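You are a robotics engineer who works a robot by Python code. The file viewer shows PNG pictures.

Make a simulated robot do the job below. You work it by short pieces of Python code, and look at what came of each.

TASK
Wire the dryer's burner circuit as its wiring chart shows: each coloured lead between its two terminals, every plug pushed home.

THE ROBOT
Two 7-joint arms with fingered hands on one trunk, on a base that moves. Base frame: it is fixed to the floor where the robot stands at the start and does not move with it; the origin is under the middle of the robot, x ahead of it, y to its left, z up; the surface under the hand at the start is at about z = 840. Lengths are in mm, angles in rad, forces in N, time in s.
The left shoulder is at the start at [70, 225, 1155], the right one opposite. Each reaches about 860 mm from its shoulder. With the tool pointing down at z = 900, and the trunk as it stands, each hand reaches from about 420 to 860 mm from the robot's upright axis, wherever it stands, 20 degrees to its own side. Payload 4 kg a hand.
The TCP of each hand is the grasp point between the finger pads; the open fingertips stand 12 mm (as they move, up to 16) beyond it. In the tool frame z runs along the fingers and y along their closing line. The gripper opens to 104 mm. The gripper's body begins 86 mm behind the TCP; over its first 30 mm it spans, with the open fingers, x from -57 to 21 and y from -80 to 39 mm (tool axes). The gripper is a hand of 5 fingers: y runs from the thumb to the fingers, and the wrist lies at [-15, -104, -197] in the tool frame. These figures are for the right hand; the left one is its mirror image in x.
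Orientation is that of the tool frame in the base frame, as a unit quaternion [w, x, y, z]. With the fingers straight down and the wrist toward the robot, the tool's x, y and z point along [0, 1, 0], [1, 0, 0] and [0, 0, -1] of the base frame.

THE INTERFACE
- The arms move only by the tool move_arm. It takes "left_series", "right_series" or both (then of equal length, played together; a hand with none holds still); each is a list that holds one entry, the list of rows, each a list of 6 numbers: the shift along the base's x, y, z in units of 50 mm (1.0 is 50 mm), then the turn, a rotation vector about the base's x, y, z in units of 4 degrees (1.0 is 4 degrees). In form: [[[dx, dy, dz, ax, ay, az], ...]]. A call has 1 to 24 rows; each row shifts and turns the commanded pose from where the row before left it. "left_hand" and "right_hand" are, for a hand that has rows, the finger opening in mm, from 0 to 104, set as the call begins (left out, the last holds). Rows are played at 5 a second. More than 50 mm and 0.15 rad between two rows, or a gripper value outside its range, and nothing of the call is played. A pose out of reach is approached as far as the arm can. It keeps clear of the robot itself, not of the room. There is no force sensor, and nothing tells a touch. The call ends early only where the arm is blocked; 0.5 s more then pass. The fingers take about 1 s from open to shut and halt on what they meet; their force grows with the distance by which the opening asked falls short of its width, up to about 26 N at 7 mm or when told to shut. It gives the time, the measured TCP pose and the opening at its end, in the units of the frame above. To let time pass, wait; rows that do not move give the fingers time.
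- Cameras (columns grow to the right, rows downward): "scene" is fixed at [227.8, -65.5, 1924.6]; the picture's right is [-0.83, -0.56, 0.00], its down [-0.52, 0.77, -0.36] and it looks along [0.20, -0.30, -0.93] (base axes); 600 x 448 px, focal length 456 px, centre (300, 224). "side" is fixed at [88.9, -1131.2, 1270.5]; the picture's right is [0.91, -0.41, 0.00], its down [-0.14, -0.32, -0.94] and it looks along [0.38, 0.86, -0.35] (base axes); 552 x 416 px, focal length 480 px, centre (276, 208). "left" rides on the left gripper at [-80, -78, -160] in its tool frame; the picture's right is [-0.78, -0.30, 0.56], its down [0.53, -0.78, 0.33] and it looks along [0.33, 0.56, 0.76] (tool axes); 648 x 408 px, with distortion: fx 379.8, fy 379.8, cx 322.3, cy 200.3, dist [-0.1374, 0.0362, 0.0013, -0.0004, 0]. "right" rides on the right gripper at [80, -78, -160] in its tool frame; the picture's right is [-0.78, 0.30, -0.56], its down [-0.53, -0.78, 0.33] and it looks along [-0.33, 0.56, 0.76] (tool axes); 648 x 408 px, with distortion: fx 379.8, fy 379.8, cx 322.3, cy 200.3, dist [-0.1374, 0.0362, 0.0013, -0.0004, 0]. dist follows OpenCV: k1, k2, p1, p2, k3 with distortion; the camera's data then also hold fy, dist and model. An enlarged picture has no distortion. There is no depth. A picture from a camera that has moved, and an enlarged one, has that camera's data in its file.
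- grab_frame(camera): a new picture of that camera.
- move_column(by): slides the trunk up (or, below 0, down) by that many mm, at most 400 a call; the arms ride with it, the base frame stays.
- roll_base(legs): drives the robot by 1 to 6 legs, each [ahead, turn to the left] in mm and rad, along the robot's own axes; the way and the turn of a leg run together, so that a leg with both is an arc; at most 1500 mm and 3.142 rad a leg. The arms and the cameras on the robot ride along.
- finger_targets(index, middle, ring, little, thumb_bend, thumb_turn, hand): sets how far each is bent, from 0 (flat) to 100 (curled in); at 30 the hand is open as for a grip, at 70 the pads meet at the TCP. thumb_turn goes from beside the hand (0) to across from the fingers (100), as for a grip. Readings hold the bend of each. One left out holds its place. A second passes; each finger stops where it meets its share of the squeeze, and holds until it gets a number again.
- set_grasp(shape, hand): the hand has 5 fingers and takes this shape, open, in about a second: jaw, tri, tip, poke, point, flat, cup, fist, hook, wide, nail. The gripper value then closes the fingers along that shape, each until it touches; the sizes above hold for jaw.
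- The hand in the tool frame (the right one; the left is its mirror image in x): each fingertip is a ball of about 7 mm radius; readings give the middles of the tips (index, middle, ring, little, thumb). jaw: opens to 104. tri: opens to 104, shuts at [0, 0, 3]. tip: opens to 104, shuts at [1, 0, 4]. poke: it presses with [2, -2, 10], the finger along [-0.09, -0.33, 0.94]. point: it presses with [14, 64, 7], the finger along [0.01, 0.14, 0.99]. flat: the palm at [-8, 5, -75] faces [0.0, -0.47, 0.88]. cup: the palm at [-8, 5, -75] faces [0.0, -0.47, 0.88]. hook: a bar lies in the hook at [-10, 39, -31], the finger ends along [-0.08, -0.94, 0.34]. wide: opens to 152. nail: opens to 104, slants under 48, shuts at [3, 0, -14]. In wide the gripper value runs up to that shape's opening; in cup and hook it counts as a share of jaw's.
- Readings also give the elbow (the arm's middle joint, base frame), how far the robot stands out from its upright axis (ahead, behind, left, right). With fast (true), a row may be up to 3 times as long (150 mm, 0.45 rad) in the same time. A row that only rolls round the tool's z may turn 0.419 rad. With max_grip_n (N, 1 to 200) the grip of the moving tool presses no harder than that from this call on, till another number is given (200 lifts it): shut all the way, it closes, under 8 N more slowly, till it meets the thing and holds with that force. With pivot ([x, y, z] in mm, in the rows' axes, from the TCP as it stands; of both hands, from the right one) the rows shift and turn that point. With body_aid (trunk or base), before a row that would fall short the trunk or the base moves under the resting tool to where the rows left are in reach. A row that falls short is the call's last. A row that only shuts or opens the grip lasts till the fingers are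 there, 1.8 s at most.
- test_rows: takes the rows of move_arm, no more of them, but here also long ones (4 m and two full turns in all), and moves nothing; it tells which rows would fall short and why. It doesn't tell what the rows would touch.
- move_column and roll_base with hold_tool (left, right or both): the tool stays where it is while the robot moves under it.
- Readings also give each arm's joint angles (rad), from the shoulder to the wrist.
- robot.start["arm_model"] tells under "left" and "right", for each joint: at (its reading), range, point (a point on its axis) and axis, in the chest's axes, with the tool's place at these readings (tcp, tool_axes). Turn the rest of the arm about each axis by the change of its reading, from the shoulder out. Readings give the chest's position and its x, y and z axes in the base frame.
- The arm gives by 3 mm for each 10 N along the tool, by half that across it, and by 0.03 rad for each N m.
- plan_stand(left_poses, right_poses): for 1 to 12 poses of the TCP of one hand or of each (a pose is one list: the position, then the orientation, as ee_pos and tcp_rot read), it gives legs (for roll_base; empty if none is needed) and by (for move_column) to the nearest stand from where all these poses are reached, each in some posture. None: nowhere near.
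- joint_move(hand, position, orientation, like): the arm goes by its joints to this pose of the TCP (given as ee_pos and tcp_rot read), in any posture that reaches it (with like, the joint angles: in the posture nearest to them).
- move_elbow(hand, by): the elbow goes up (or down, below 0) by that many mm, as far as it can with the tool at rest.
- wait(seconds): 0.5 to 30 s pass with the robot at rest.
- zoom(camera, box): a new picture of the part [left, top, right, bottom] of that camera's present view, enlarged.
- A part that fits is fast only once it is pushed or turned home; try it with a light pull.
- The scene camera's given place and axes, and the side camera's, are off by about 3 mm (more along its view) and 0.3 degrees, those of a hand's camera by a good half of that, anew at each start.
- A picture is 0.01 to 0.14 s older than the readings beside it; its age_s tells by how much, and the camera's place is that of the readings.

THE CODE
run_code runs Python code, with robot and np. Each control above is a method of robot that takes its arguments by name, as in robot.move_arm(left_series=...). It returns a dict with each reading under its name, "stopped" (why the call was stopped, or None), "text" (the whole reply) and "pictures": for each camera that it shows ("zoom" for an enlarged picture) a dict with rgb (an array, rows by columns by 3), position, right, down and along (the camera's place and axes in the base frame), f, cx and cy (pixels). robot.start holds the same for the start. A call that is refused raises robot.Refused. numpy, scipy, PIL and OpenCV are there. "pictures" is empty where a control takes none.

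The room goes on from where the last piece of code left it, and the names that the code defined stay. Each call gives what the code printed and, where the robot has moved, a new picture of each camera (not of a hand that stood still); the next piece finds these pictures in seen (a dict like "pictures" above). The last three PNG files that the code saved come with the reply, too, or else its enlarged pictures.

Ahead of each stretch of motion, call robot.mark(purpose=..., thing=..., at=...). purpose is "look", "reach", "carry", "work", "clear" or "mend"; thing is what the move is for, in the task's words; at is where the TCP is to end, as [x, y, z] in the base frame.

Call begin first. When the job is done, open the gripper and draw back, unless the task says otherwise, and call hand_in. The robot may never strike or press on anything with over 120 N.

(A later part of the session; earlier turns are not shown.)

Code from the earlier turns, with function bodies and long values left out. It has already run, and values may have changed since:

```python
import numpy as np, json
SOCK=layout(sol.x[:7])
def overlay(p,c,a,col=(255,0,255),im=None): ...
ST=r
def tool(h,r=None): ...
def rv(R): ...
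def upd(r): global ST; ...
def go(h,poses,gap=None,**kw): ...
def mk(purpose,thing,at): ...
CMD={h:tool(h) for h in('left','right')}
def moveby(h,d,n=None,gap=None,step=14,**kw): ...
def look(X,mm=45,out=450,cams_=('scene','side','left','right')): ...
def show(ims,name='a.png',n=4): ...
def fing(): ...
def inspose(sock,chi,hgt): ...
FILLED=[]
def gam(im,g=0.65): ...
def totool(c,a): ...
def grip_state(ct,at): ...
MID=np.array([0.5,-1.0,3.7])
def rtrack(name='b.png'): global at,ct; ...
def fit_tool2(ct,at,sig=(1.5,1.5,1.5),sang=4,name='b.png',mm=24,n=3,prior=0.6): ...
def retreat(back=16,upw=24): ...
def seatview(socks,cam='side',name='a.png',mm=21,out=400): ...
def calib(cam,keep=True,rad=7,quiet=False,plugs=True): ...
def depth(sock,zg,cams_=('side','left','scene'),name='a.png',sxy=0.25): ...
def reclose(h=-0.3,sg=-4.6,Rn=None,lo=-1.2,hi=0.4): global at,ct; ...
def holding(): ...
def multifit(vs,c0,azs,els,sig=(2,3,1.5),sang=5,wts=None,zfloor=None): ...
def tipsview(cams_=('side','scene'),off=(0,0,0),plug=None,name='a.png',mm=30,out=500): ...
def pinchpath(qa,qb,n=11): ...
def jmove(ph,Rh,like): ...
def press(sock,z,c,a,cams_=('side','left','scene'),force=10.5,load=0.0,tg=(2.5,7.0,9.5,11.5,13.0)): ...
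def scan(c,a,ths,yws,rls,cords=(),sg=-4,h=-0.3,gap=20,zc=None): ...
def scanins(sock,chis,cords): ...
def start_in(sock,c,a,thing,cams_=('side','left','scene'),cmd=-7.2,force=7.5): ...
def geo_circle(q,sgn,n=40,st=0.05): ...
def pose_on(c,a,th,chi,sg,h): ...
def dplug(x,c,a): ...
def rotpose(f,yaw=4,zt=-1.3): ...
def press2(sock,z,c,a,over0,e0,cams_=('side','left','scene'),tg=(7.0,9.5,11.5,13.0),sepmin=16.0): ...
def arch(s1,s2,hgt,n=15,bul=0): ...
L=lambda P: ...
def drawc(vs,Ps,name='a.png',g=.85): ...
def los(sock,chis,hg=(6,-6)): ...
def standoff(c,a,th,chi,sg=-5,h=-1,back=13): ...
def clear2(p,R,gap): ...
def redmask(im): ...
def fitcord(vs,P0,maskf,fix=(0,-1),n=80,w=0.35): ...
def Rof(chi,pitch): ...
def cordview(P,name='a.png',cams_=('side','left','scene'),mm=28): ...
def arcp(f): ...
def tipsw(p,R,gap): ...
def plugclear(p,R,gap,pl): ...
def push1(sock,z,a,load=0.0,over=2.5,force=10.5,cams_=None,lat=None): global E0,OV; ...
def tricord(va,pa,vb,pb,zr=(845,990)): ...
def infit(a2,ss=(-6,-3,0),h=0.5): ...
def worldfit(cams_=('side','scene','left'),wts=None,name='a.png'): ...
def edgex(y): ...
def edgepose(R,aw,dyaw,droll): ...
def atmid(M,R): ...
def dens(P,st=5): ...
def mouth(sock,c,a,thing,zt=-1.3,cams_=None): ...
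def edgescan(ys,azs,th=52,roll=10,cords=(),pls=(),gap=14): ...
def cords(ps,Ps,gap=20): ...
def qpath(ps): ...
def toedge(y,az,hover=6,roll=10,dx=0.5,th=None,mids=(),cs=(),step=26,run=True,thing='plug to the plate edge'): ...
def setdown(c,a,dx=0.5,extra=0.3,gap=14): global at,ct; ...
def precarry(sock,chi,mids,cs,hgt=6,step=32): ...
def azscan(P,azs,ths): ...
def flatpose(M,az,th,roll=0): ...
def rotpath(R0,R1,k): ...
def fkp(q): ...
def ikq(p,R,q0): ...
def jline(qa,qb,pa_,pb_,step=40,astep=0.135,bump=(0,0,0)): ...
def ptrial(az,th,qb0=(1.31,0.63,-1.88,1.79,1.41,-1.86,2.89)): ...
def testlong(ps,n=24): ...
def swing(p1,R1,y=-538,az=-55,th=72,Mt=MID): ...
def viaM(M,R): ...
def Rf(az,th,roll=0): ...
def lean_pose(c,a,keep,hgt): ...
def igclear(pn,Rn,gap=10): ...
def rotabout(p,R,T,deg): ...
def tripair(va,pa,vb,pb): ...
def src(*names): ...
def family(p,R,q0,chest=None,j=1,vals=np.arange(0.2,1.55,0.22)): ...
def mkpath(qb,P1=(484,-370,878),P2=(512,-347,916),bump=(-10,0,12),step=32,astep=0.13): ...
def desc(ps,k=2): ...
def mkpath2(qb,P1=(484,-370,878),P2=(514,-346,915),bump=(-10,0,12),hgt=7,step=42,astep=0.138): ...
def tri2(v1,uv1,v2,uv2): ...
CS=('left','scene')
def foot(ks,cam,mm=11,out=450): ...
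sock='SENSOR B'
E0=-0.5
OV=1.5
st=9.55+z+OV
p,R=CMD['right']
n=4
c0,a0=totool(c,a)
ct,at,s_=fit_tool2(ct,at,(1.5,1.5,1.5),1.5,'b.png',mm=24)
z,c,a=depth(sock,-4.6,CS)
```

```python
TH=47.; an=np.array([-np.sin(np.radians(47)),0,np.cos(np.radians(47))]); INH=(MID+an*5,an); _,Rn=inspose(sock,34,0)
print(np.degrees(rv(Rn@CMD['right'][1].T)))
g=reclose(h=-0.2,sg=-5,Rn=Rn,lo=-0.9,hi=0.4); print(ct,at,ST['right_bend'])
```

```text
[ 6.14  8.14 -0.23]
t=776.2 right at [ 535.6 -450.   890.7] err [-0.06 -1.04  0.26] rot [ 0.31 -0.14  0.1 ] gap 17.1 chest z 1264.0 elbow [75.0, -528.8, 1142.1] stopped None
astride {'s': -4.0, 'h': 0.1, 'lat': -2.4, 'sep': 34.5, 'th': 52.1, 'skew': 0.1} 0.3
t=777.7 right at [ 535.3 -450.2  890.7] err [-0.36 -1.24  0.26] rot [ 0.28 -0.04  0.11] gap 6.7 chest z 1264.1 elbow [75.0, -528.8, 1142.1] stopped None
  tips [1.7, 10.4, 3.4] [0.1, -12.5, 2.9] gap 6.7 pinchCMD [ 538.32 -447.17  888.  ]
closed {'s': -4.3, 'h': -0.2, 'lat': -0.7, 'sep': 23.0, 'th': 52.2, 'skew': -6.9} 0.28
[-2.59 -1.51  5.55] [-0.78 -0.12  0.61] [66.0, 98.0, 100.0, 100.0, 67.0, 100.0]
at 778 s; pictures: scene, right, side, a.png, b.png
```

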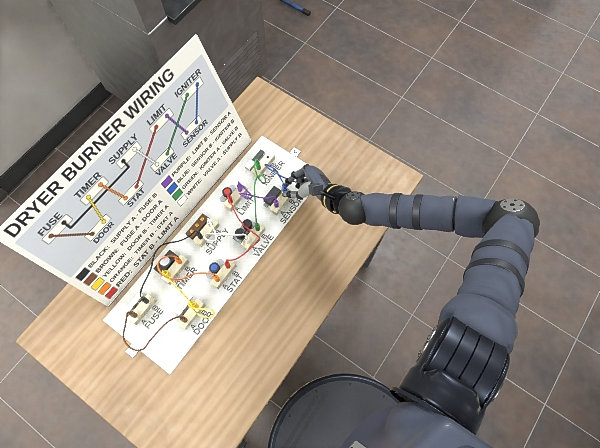

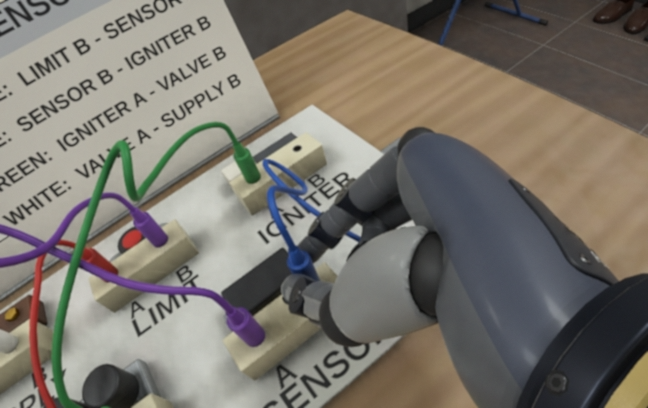

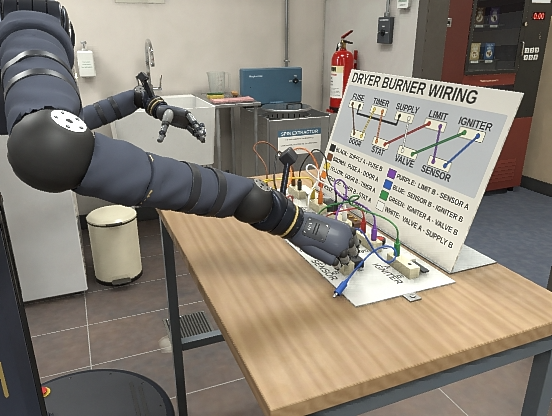

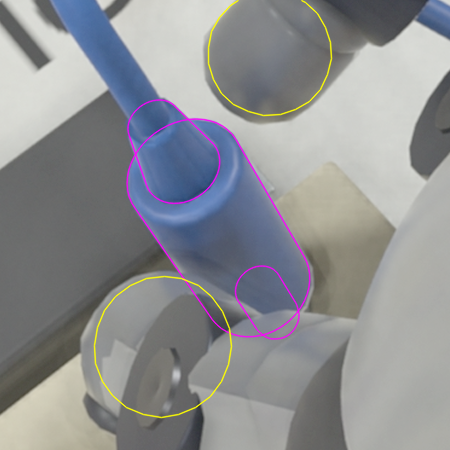

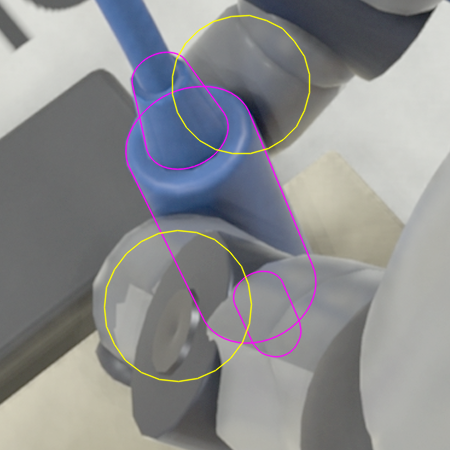

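```python
calib('left',quiet=True); z,c,a=depth(sock,-4.6,CS); pm,Rm=tool('right'); print(np.degrees((Rm@at)[:2]))
```

```text
depth: tip-socket [-0.29  0.03 -4.32] lean [-4.5  0.1] score 0.18
[-8.04  3.08]
at 778 s; pictures: a.png
```

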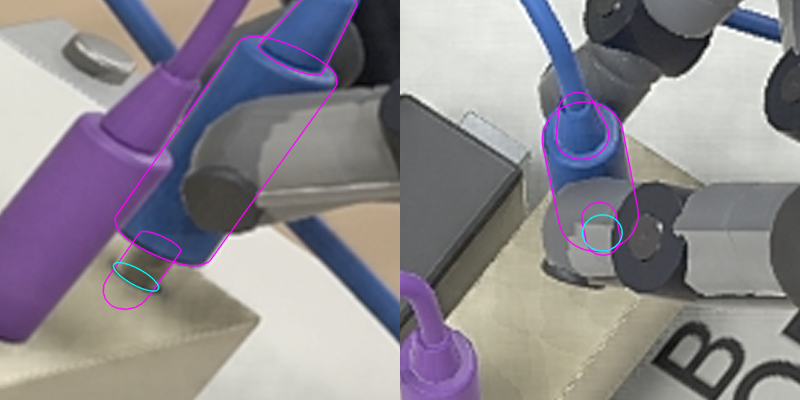

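```python
z,c,a=push1(sock,z,a,over=3.5,force=10.5,cams_=CS,lat=np.array([-2.0,0.3])); print(E0,OV)
```

```text
t=778.8 right at [ 534.3 -450.4  888.2] err [ 0.64 -1.74  6.5 ] rot [ 0.39 -0.6  -0.07] gap 6.7 chest z 1263.8 elbow [77.3, -531.4, 1138.1] stopped None
  tips [1.3, 10.5, 4.4] [1.4, -11.4, 2.8] gap 6.7 pinchCMD [ 536.32 -446.87  879.27]
depth: tip-socket [-0.    0.04 -6.29] lean [-4.13  0.34] score 0.17
  in-hand shift [0.75 0.71 0.03] turn 1.8 th 53.9 score 0.27
{'s': -3.6, 'h': -0.4, 'lat': -0.3, 'sep': 22.0, 'th': 53.9, 'skew': -6.3}
0.26429987098106267 3.5
at 779 s; pictures: scene, side, a.png, b.png
```

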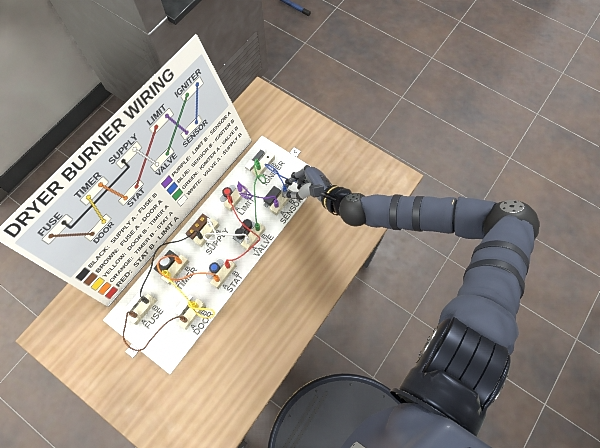

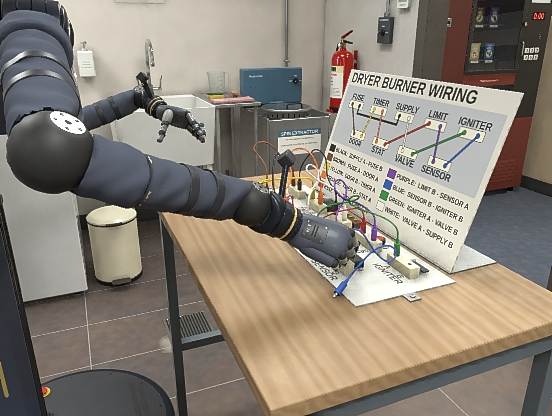

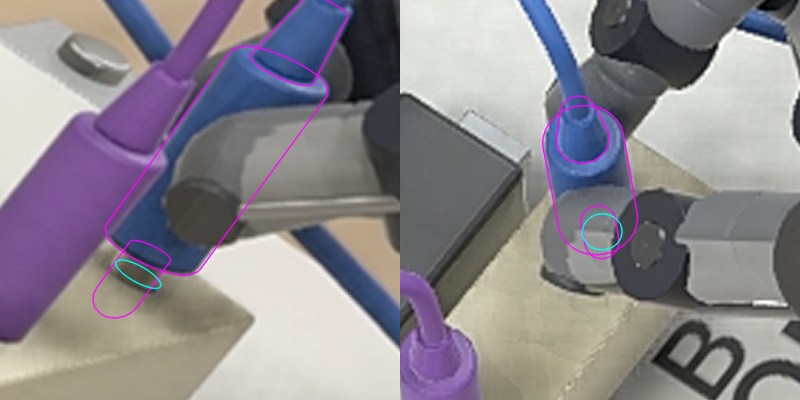

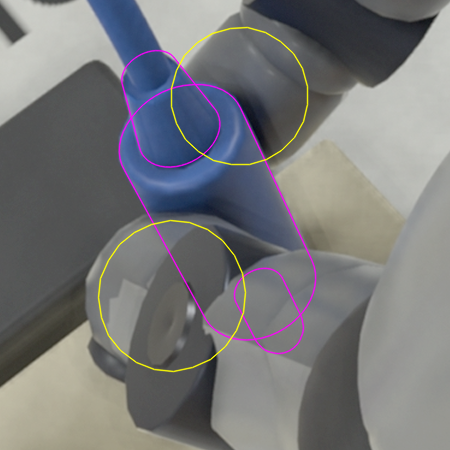

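```python
z=press2(sock,z,c,a,OV,E0,CS,tg=(7.0,9.5,11.5,13.0)); print(z, grip_state(ct,at))
calib('left',quiet=True); z,c,a=depth(sock,-9.5,CS); show(foot([sock,'SENSOR A','IGNITER A'],'left',13),'c.png')
```

```text
t=779.7 right at [ 533.7 -450.6  884.2] err [ 0.9  -2.01  6.  ] rot [ 0.36 -0.5  -0.05] gap 6.7 chest z 1263.7 elbow [76.0, -529.3, 1135.8] stopped None
depth: tip-socket [-0.72 -0.11 -9.46] lean [-4.87 -0.56] score 0.15
  in-hand shift [0.22 0.16 0.03] turn 1.4 th 55.1 score 0.27
  overtravel 7.0 sep 22.0 dx -0.1
t=781.3 right at [ 534.1 -449.7  886.9] err [ 1.3  -1.11 -0.  ] rot [0.41 0.05 0.03] gap 5.8 chest z 1264.6 elbow [76.0, -529.1, 1139.0] stopped None
  tips [1.3, 10.5, 4.4] [-0.7, -11.0, 2.4] gap 5.8 pinchCMD [ 535.45 -446.8   884.47]
depth: tip-socket [-0.24 -0.36 -8.63] lean [ 0.97 -2.52] score 0.15
after pull -8.63
-8.62963836373342 {'s': -2.5, 'h': 0.5, 'lat': -0.5, 'sep': 21.7, 'th': 55.1, 'skew': -6.8}
depth: tip-socket [-0.37 -0.2  -9.19] lean [-0.03 -1.61] score 0.16
at 781 s; pictures: scene, side, b.png, a.png, c.png
```

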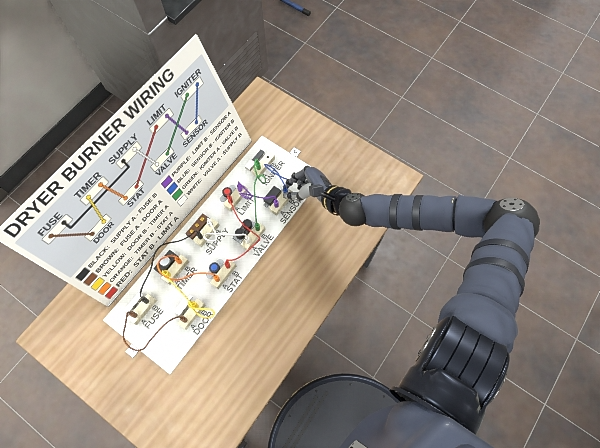

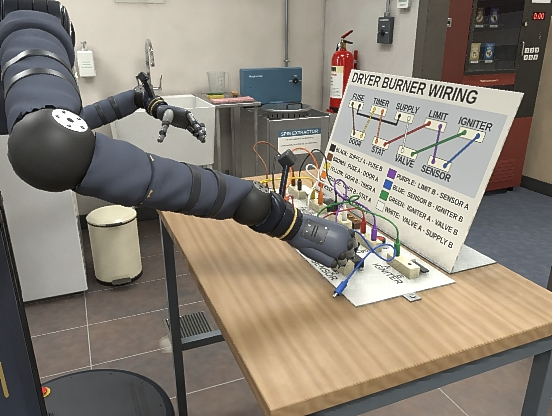

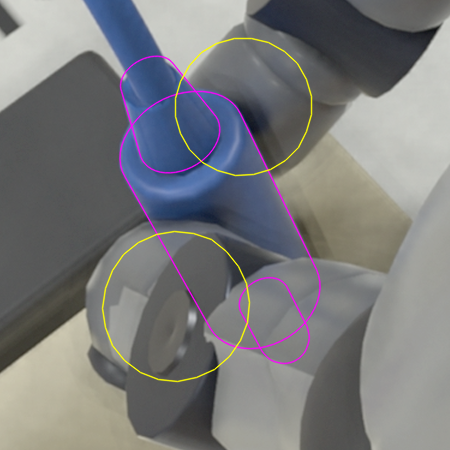

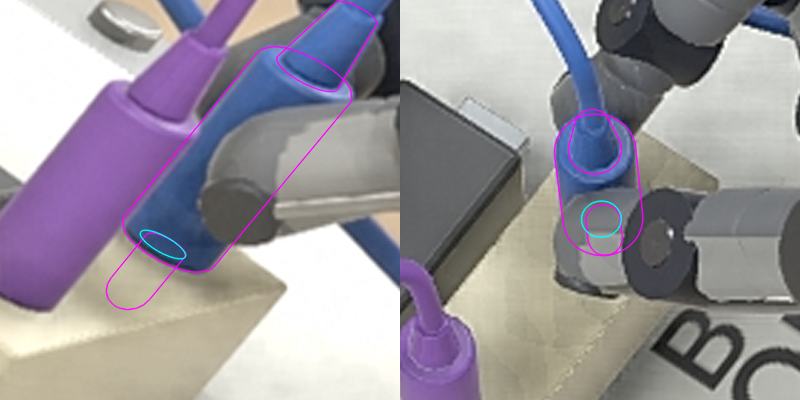

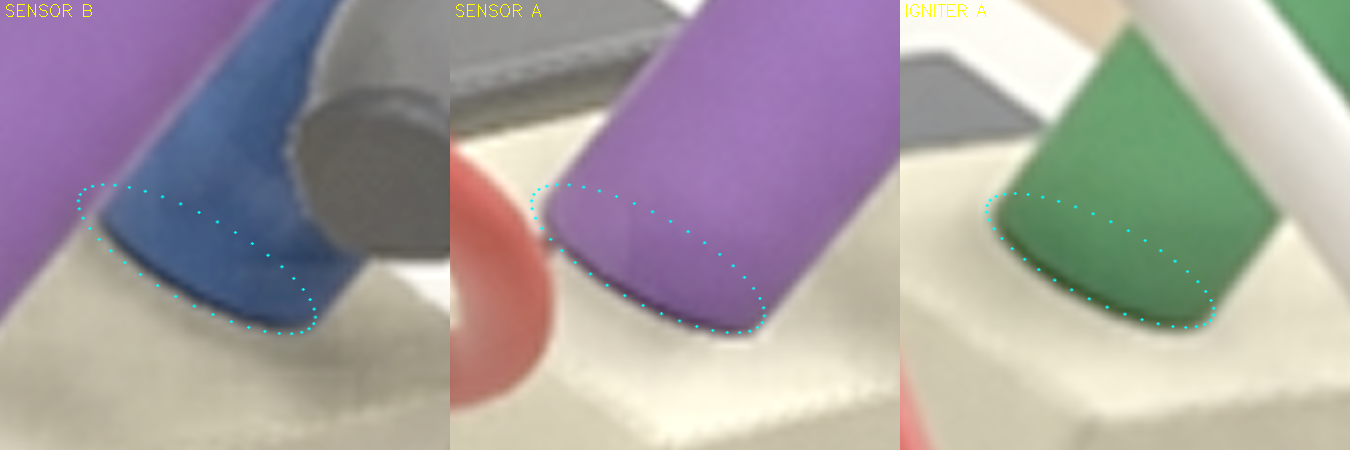

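```python
f0=foot([sock],'left',13); p,R=CMD['right']
go('right',[(p+[-0.2,0.0,-3.2],R),(p+[-0.5,0.0,-6.2],R),(p+[-0.7,0.0,-8.9],R),(p+[-0.8,0.0,-11.2],R)]); fing(); calib('left',quiet=True)
z,c,a=depth(sock,-9.5,CS); f1=foot([sock,'SENSOR A'],'left',13); show(f0+f1,'b.png'); rtrack('c.png'); print(grip_state(ct,at))
```

```text
t=782.4 right at [ 534.3 -449.7  882.8] err [ 2.3  -1.11  7.1 ] rot [ 0.29 -0.57  0.18] gap 6.2 chest z 1262.5 elbow [74.8, -530.3, 1134.3] stopped None
  tips [1.3, 10.5, 4.4] [1.3, -11.6, 3.2] gap 6.2 pinchCMD [ 534.65 -446.8   873.27]
depth: tip-socket [-0.4  -0.14 -9.32] lean [-2.04 -0.88] score 0.15
  in-hand shift [-0.28 -0.21 -0.03] turn 1.2 th 54.4 score 0.27
{'s': -3.3, 'h': -0.6, 'lat': -0.4, 'sep': 22.1, 'th': 54.4, 'skew': -5.8}
at 782 s; pictures: scene, side, a.png, b.png, c.png
```

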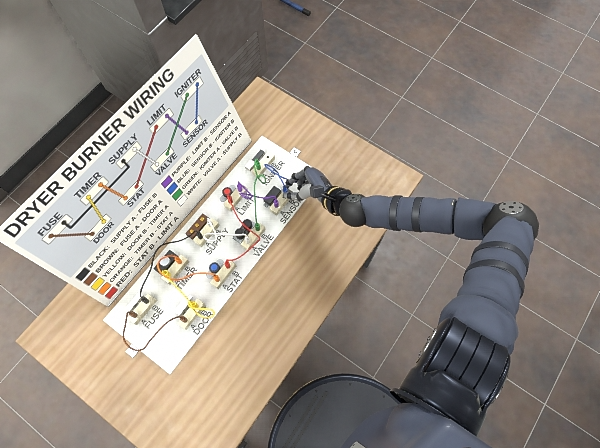

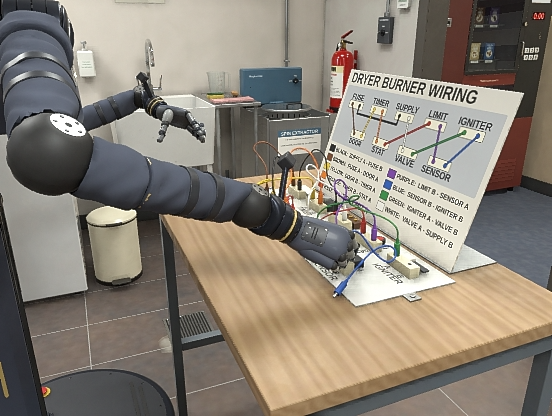

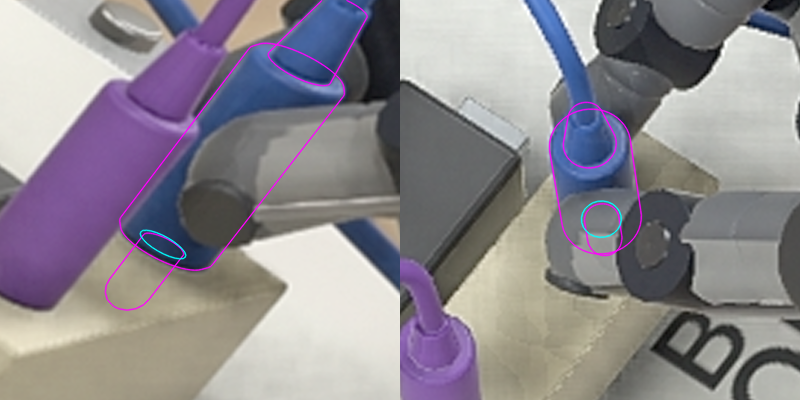

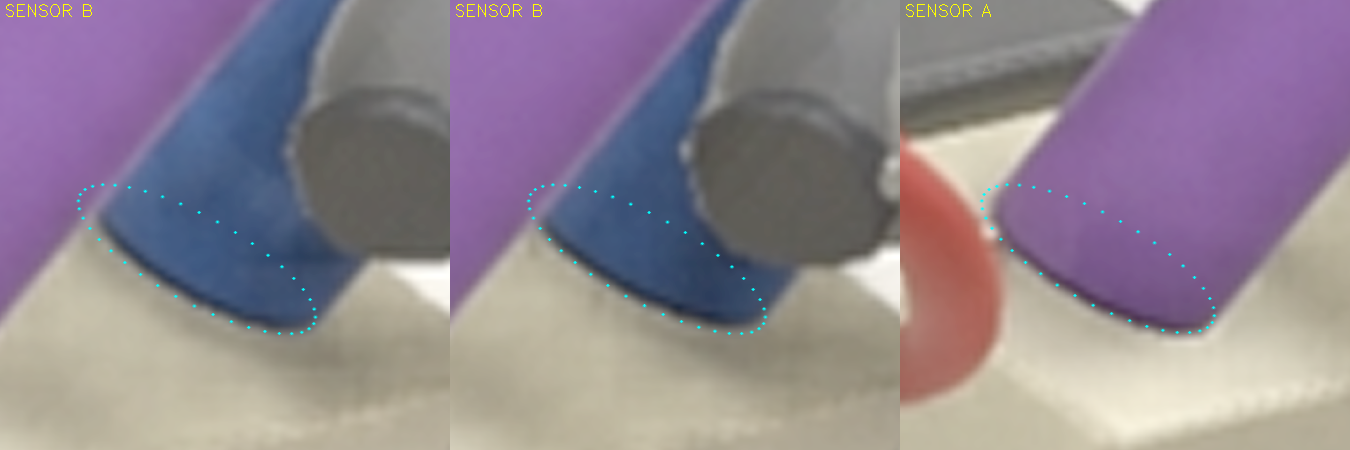

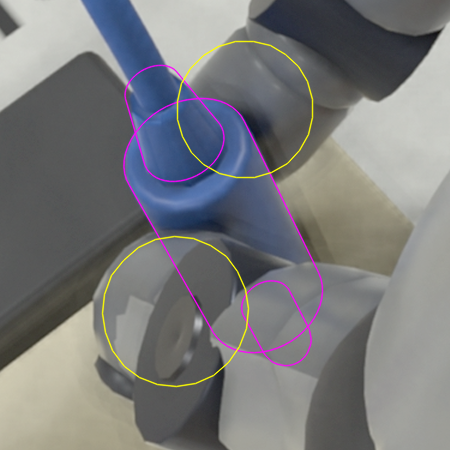

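```python
show(foot([sock,'SENSOR A'],'side',16)+seatview([sock,'SENSOR A'],'left',out=450),'b.png')
_=depth('SENSOR A',-9.5,CS,'c.png')
```

```text
depth: tip-socket [-0.09 -0.   -9.51] lean [ 0.37 -0.04] score 0.31
at 782 s; pictures: b.png, c.png
```

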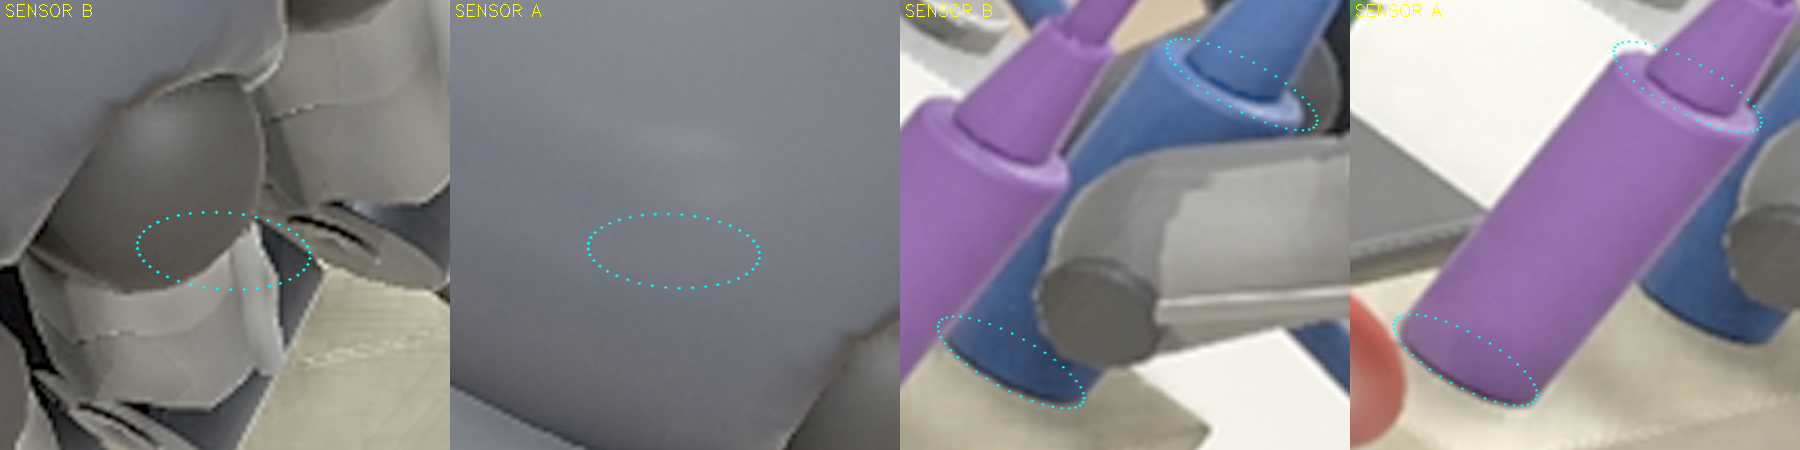

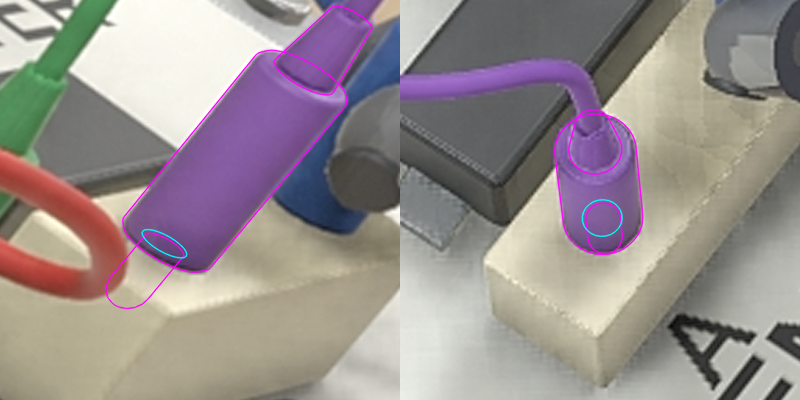

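```python
p,R=CMD['right']; go('right',[(p+[-0.9,-0.2,-0.5],R),(p+[-1.6,-0.3,-1.0],R)]); fing(); calib('left',quiet=True)
z,c,a=depth(sock,-9.5,CS); f2=foot([sock,'SENSOR A'],'left',13); show(f0+f1[:1]+f2,'b.png'); rtrack('c.png'); print(grip_state(ct,at))
```

```text
t=783.1 right at [ 533.4 -449.7  883.8] err [ 3.   -0.81  9.1 ] rot [ 0.14 -0.61  0.24] gap 6.2 chest z 1262.4 elbow [75.2, -529.7, 1133.6] stopped None
  tips [1.3, 10.5, 4.4] [2.1, -10.7, 2.8] gap 6.2 pinchCMD [ 533.05 -447.1   872.27]
depth: tip-socket [-0.21 -0.06 -9.75] lean [-0.61  0.12] score 0.16
  in-hand shift [0.28 0.06 0.1 ] turn 0.9 th 53.5 score 0.26
{'s': -3.6, 'h': -0.4, 'lat': -0.6, 'sep': 21.3, 'th': 53.5, 'skew': -5.9}
at 783 s; pictures: scene, side, a.png, b.png, c.png
```

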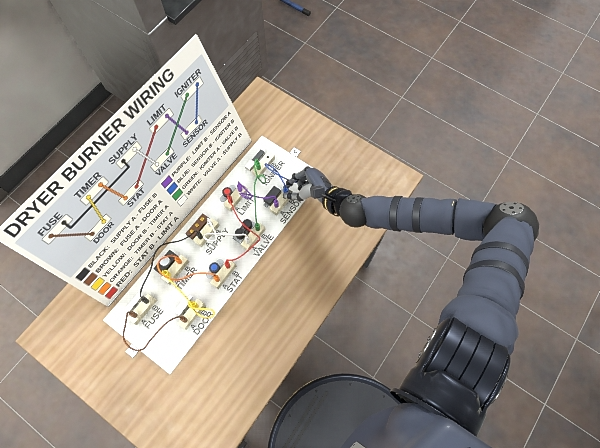

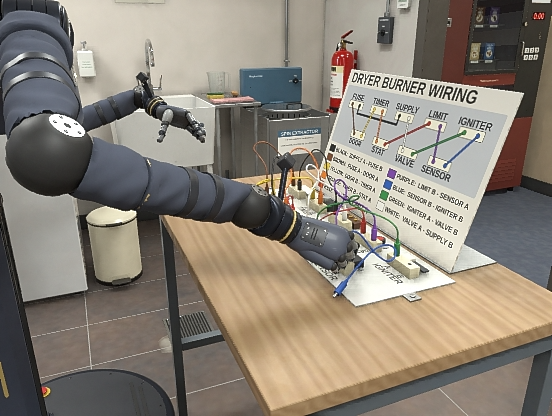

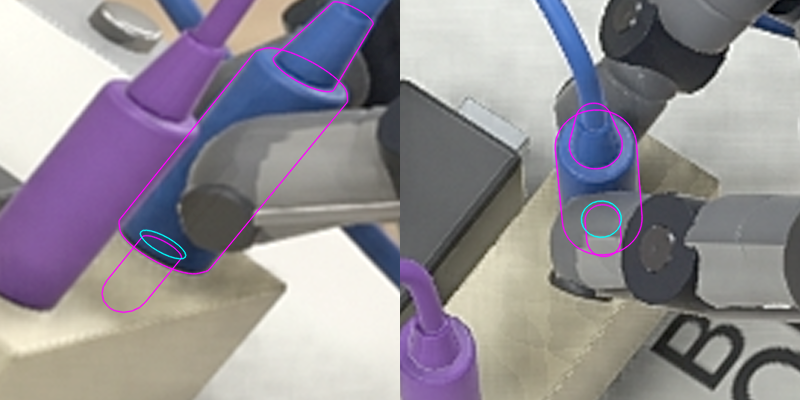

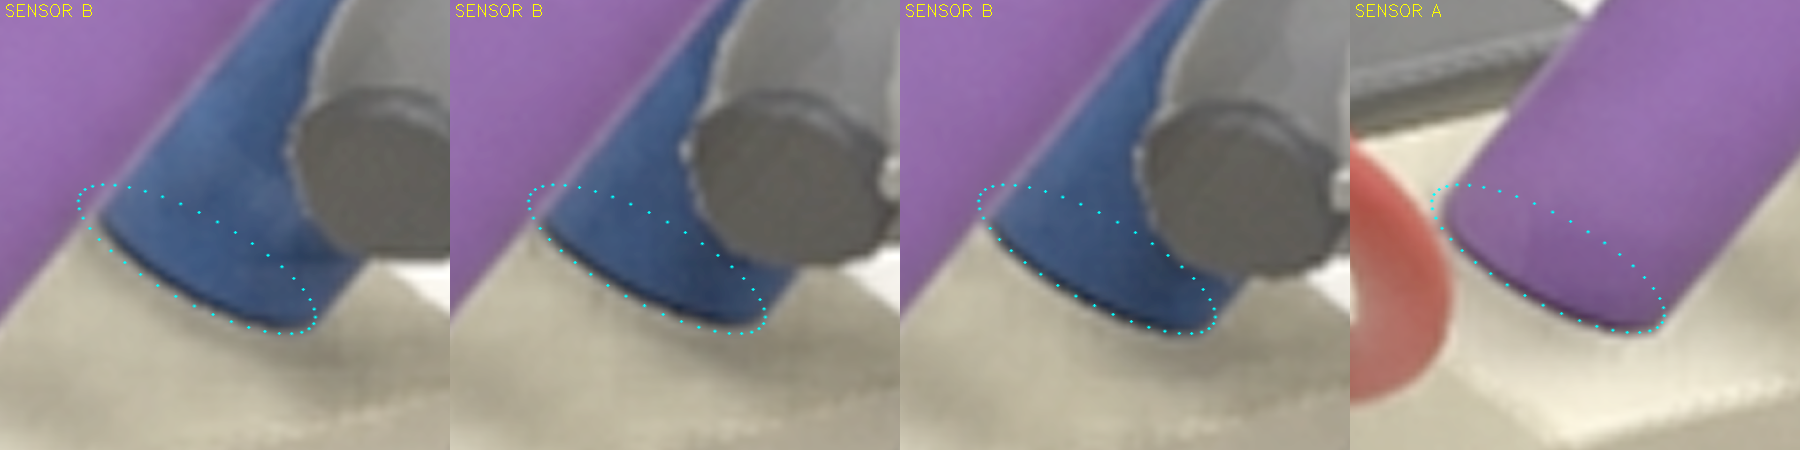

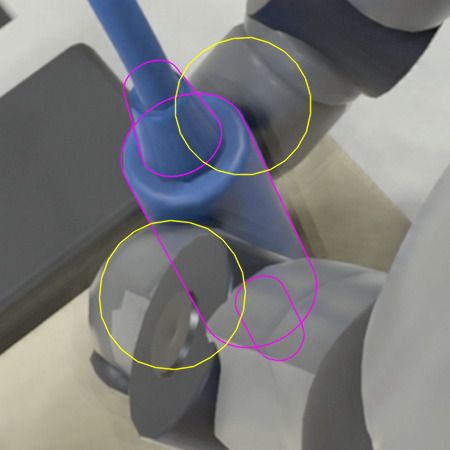

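```python
moveby('right',[2.2,0.2,12.2],4); fing(); calib('left',quiet=True)
z,c,a=depth(sock,-9.5,CS); f3=foot([sock,'SENSOR A'],'left',13); show(f2[:1]+f3,'b.png')
```

```text
t=784.4 right at [ 533.2 -448.5  885.5] err [ 0.6   0.19 -1.4 ] rot [ 0.36  0.04 -0.12] gap 6.0 chest z 1264.3 elbow [77.0, -532.2, 1142.8] stopped None
  tips [1.3, 10.5, 4.4] [-0.6, -11.4, 3.1] gap 6.0 pinchCMD [ 535.25 -446.9   884.47]
depth: tip-socket [-0.31 -0.18 -9.62] lean [-0.27 -1.19] score 0.15
at 784 s; pictures: scene, side, a.png, b.png
```

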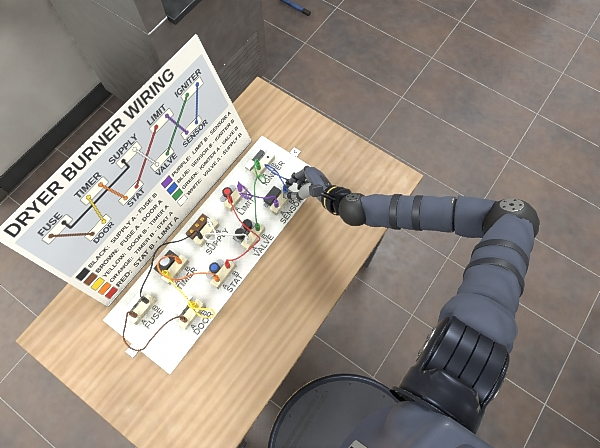

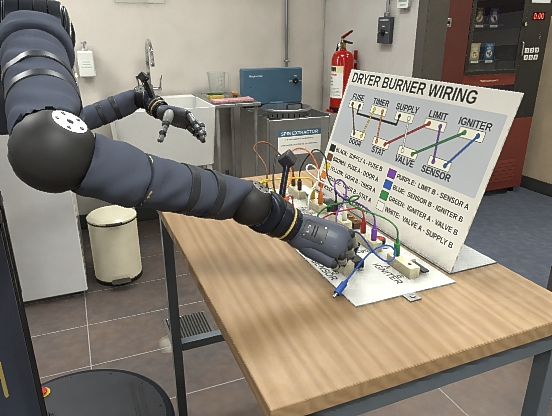

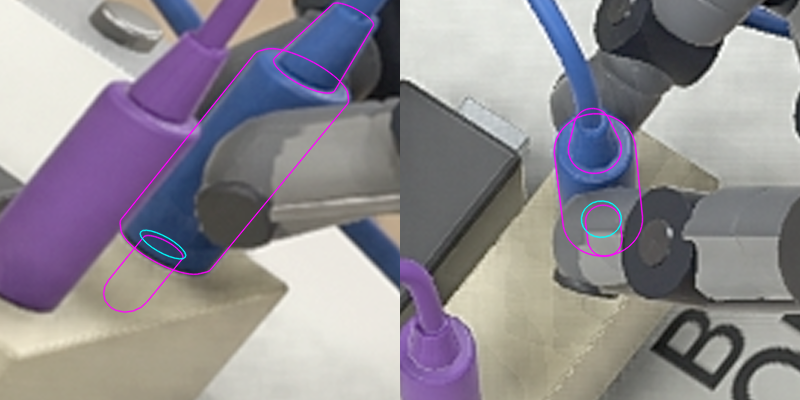

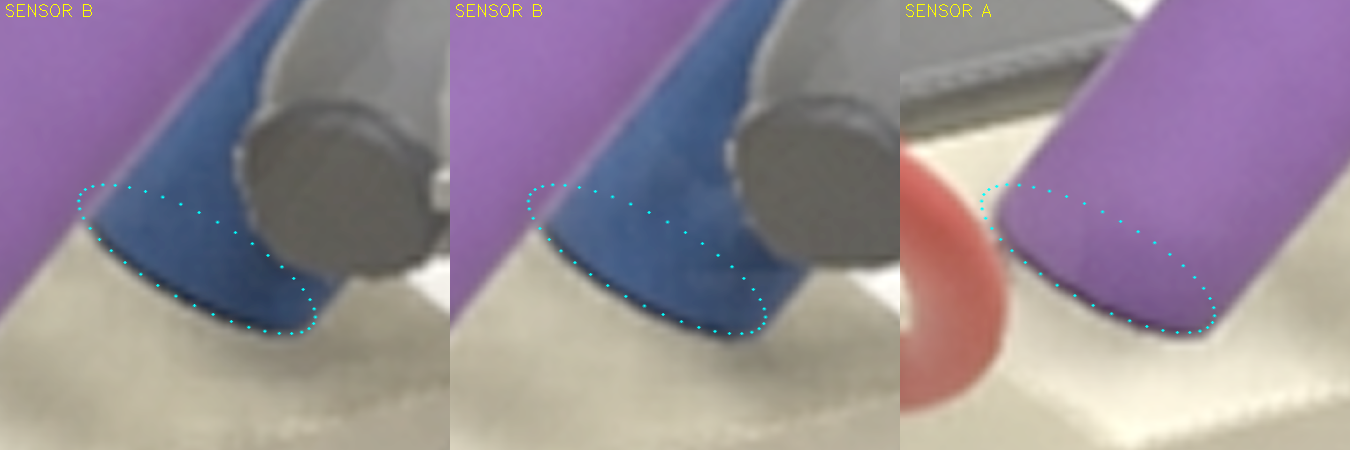

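```python
mk('clear','blue lead, first plug',retreat()[0]); moveby('right',[0,0,0],1,gap=19); fing(); calib('left',quiet=True)
z,c,a=depth(sock,-9.5,CS)
if z<-9.15 and sock not in FILLED: FILLED.append(sock)
SKIP=[]; vs=look([545,-495,885],105,640,('side','left','scene')); show([gam(v['rgb'],.8) for v in vs],'b.png')
```

```text
t=786.5 right at [ 533.8 -449.3  887.2] err [ 1.2  -0.61  0.3 ] rot [ 0.31 -0.14  0.1 ] gap 16.2 chest z 1264.2 elbow [77.0, -532.2, 1142.8] stopped None
  tips [-0.3, 16.9, 3.6] [0.0, -17.5, 4.2] gap 16.2 pinchCMD [ 535.25 -446.9   884.47]
depth: tip-socket [-0.5  -0.04 -9.86] lean [-1.62 -0.38] score 0.21
at 787 s; pictures: scene, right, side, a.png, b.png
```

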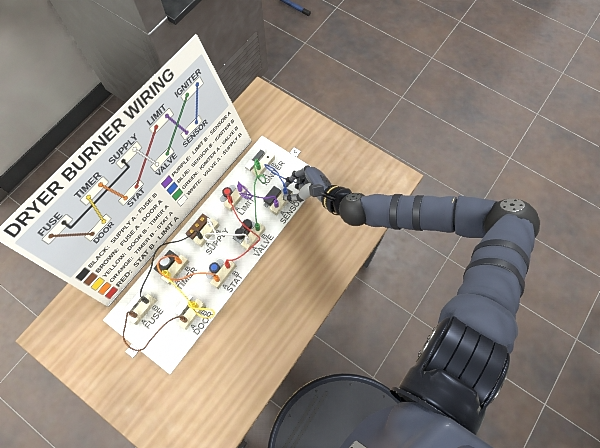

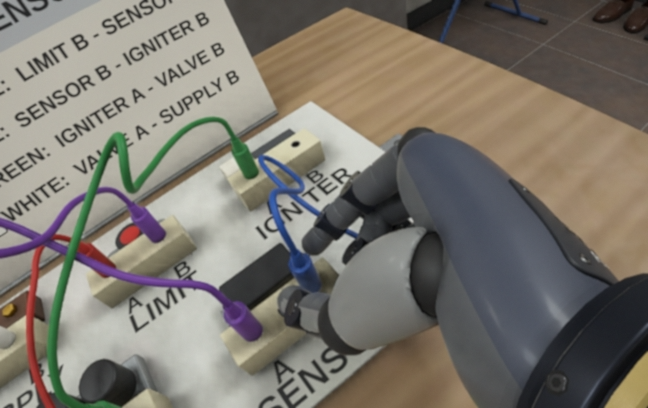

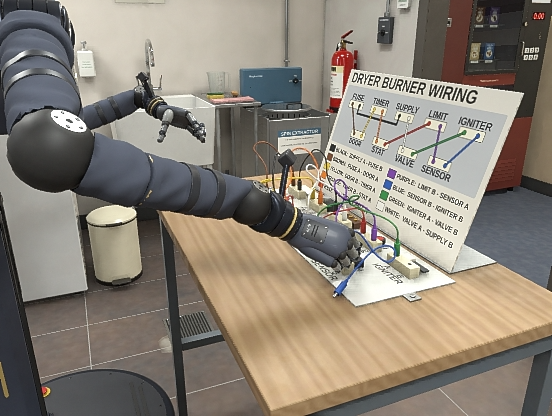

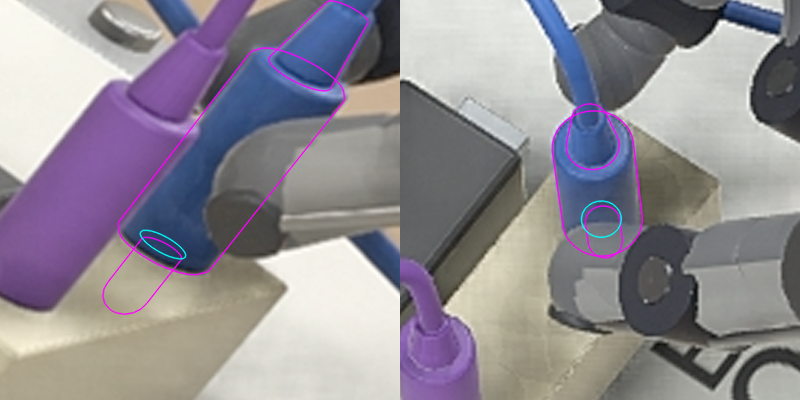

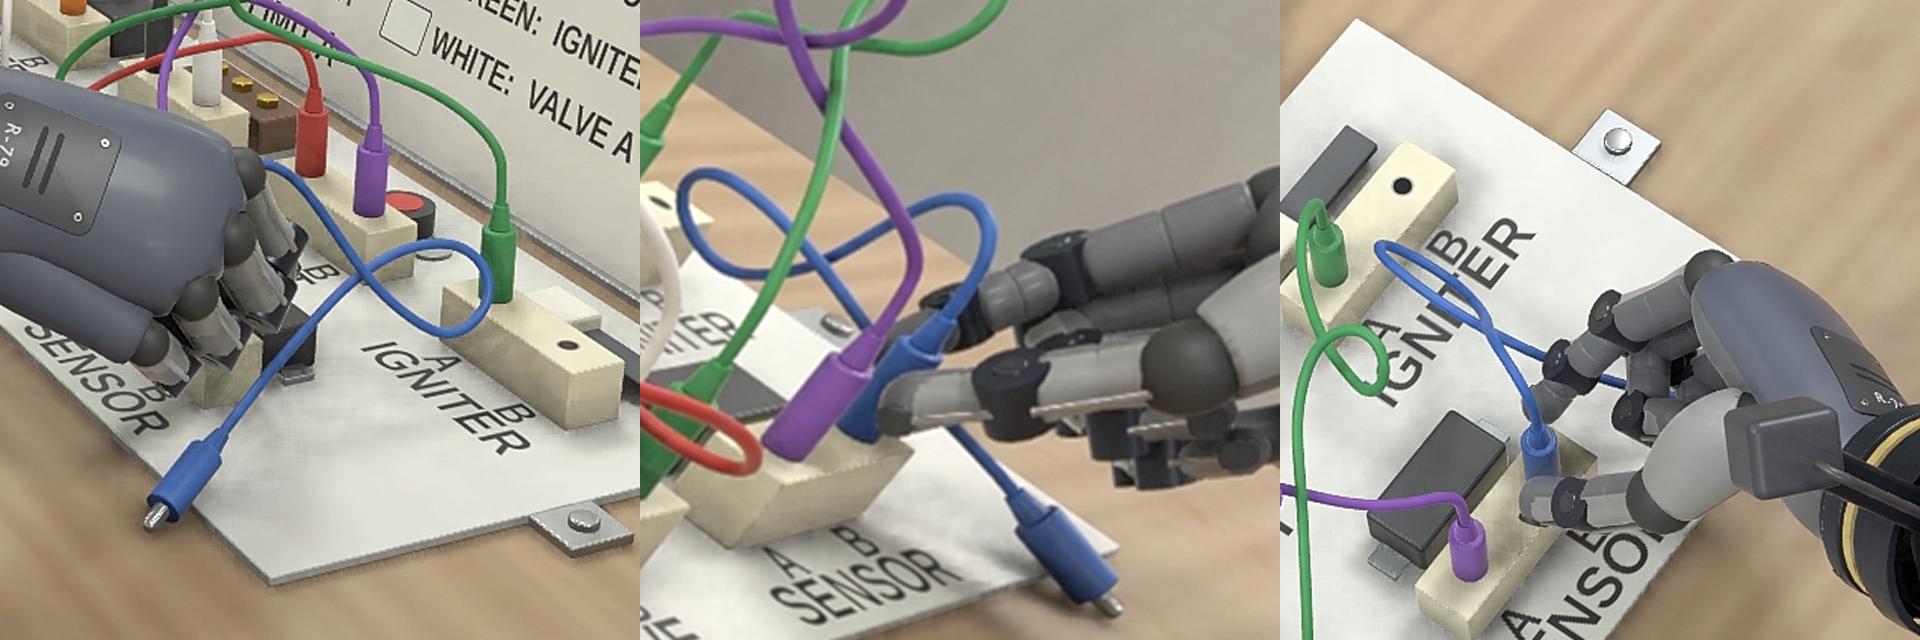

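```python
X,e=tri2(vs[0],(186,478),vs[1],(1066-640,552)); Tp,e2=tri2(vs[0],(148,524),vs[1],(1118-640,612)); print(X,e,Tp,e2)
a0=Tp-X; a0/=np.linalg.norm(a0); az0=np.degrees(np.arctan2(a0[1],a0[0])); el0=np.degrees(np.arcsin(a0[2])); print(az0,el0)
vs2=look(X,32,440,('side','left')); cB,aB=multifit(vs2,X,(az0-6,az0+6),(el0,),sig=(2,2,2)); show([overlay(p,cB,aB,im=gam(p['rgb'],.7)) for p in vs2],'a.png')
pb=[(x-640,y) for x,y in[(940,315),(975,270),(988,225),(960,199),(900,218),(830,255),(760,274),(705,252),(683,205),(700,173),(745,190),(800,243),(865,322),(950,430),(1012,495)]]
Ta=tricord(vs[0],[(270,163),(310,200),(355,265),(400,315),(445,333),(480,312)],vs[1],pb[:10],zr=(845,950))
Tb=tricord(vs[0],[(488,275),(450,243),(405,250),(360,280),(300,340),(250,400)],vs[1],pb[7:],zr=(845,950)); T=np.vstack([Ta,Tb]); print(T.round(0))
BC=dens([SOCK['SENSOR B']+[0,0,35],SOCK['SENSOR B']+[2,-1,50]]+list(T[:,:3])+[cB-aB*22]); print(len(BC)*5); drawc(vs,[BC],'b.png')
```

```text
[ 488.25 -508.97  847.78] 0.7406154589977045 [ 469.83 -517.22  840.16] 1.1549838989955101
-155.87339381211865 -20.682078585285563
   [ 487.82 -509.26  847.05] az -155.0 el -21.6 0.349
   [ 487.76 -509.32  847.03] az -155.0 el -21.5 0.348
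[[ 587. -401.  896.    0.]
 [ 554. -472.  916.    1.]
 [ 554. -499.  904.    0.]
 [ 557. -520.  896.    2.]
 [ 587. -506.  876.    1.]
 [ 577. -534.  899.    0.]
 [ 622. -481.  880.    1.]
 [ 617. -466.  886.    1.]
 [ 596. -469.  889.    1.]
 [ 576. -473.  884.    2.]
 [ 547. -482.  872.    1.]
 [ 522. -492.  860.    1.]]
510
at 787 s; pictures: a.png, b.png
```

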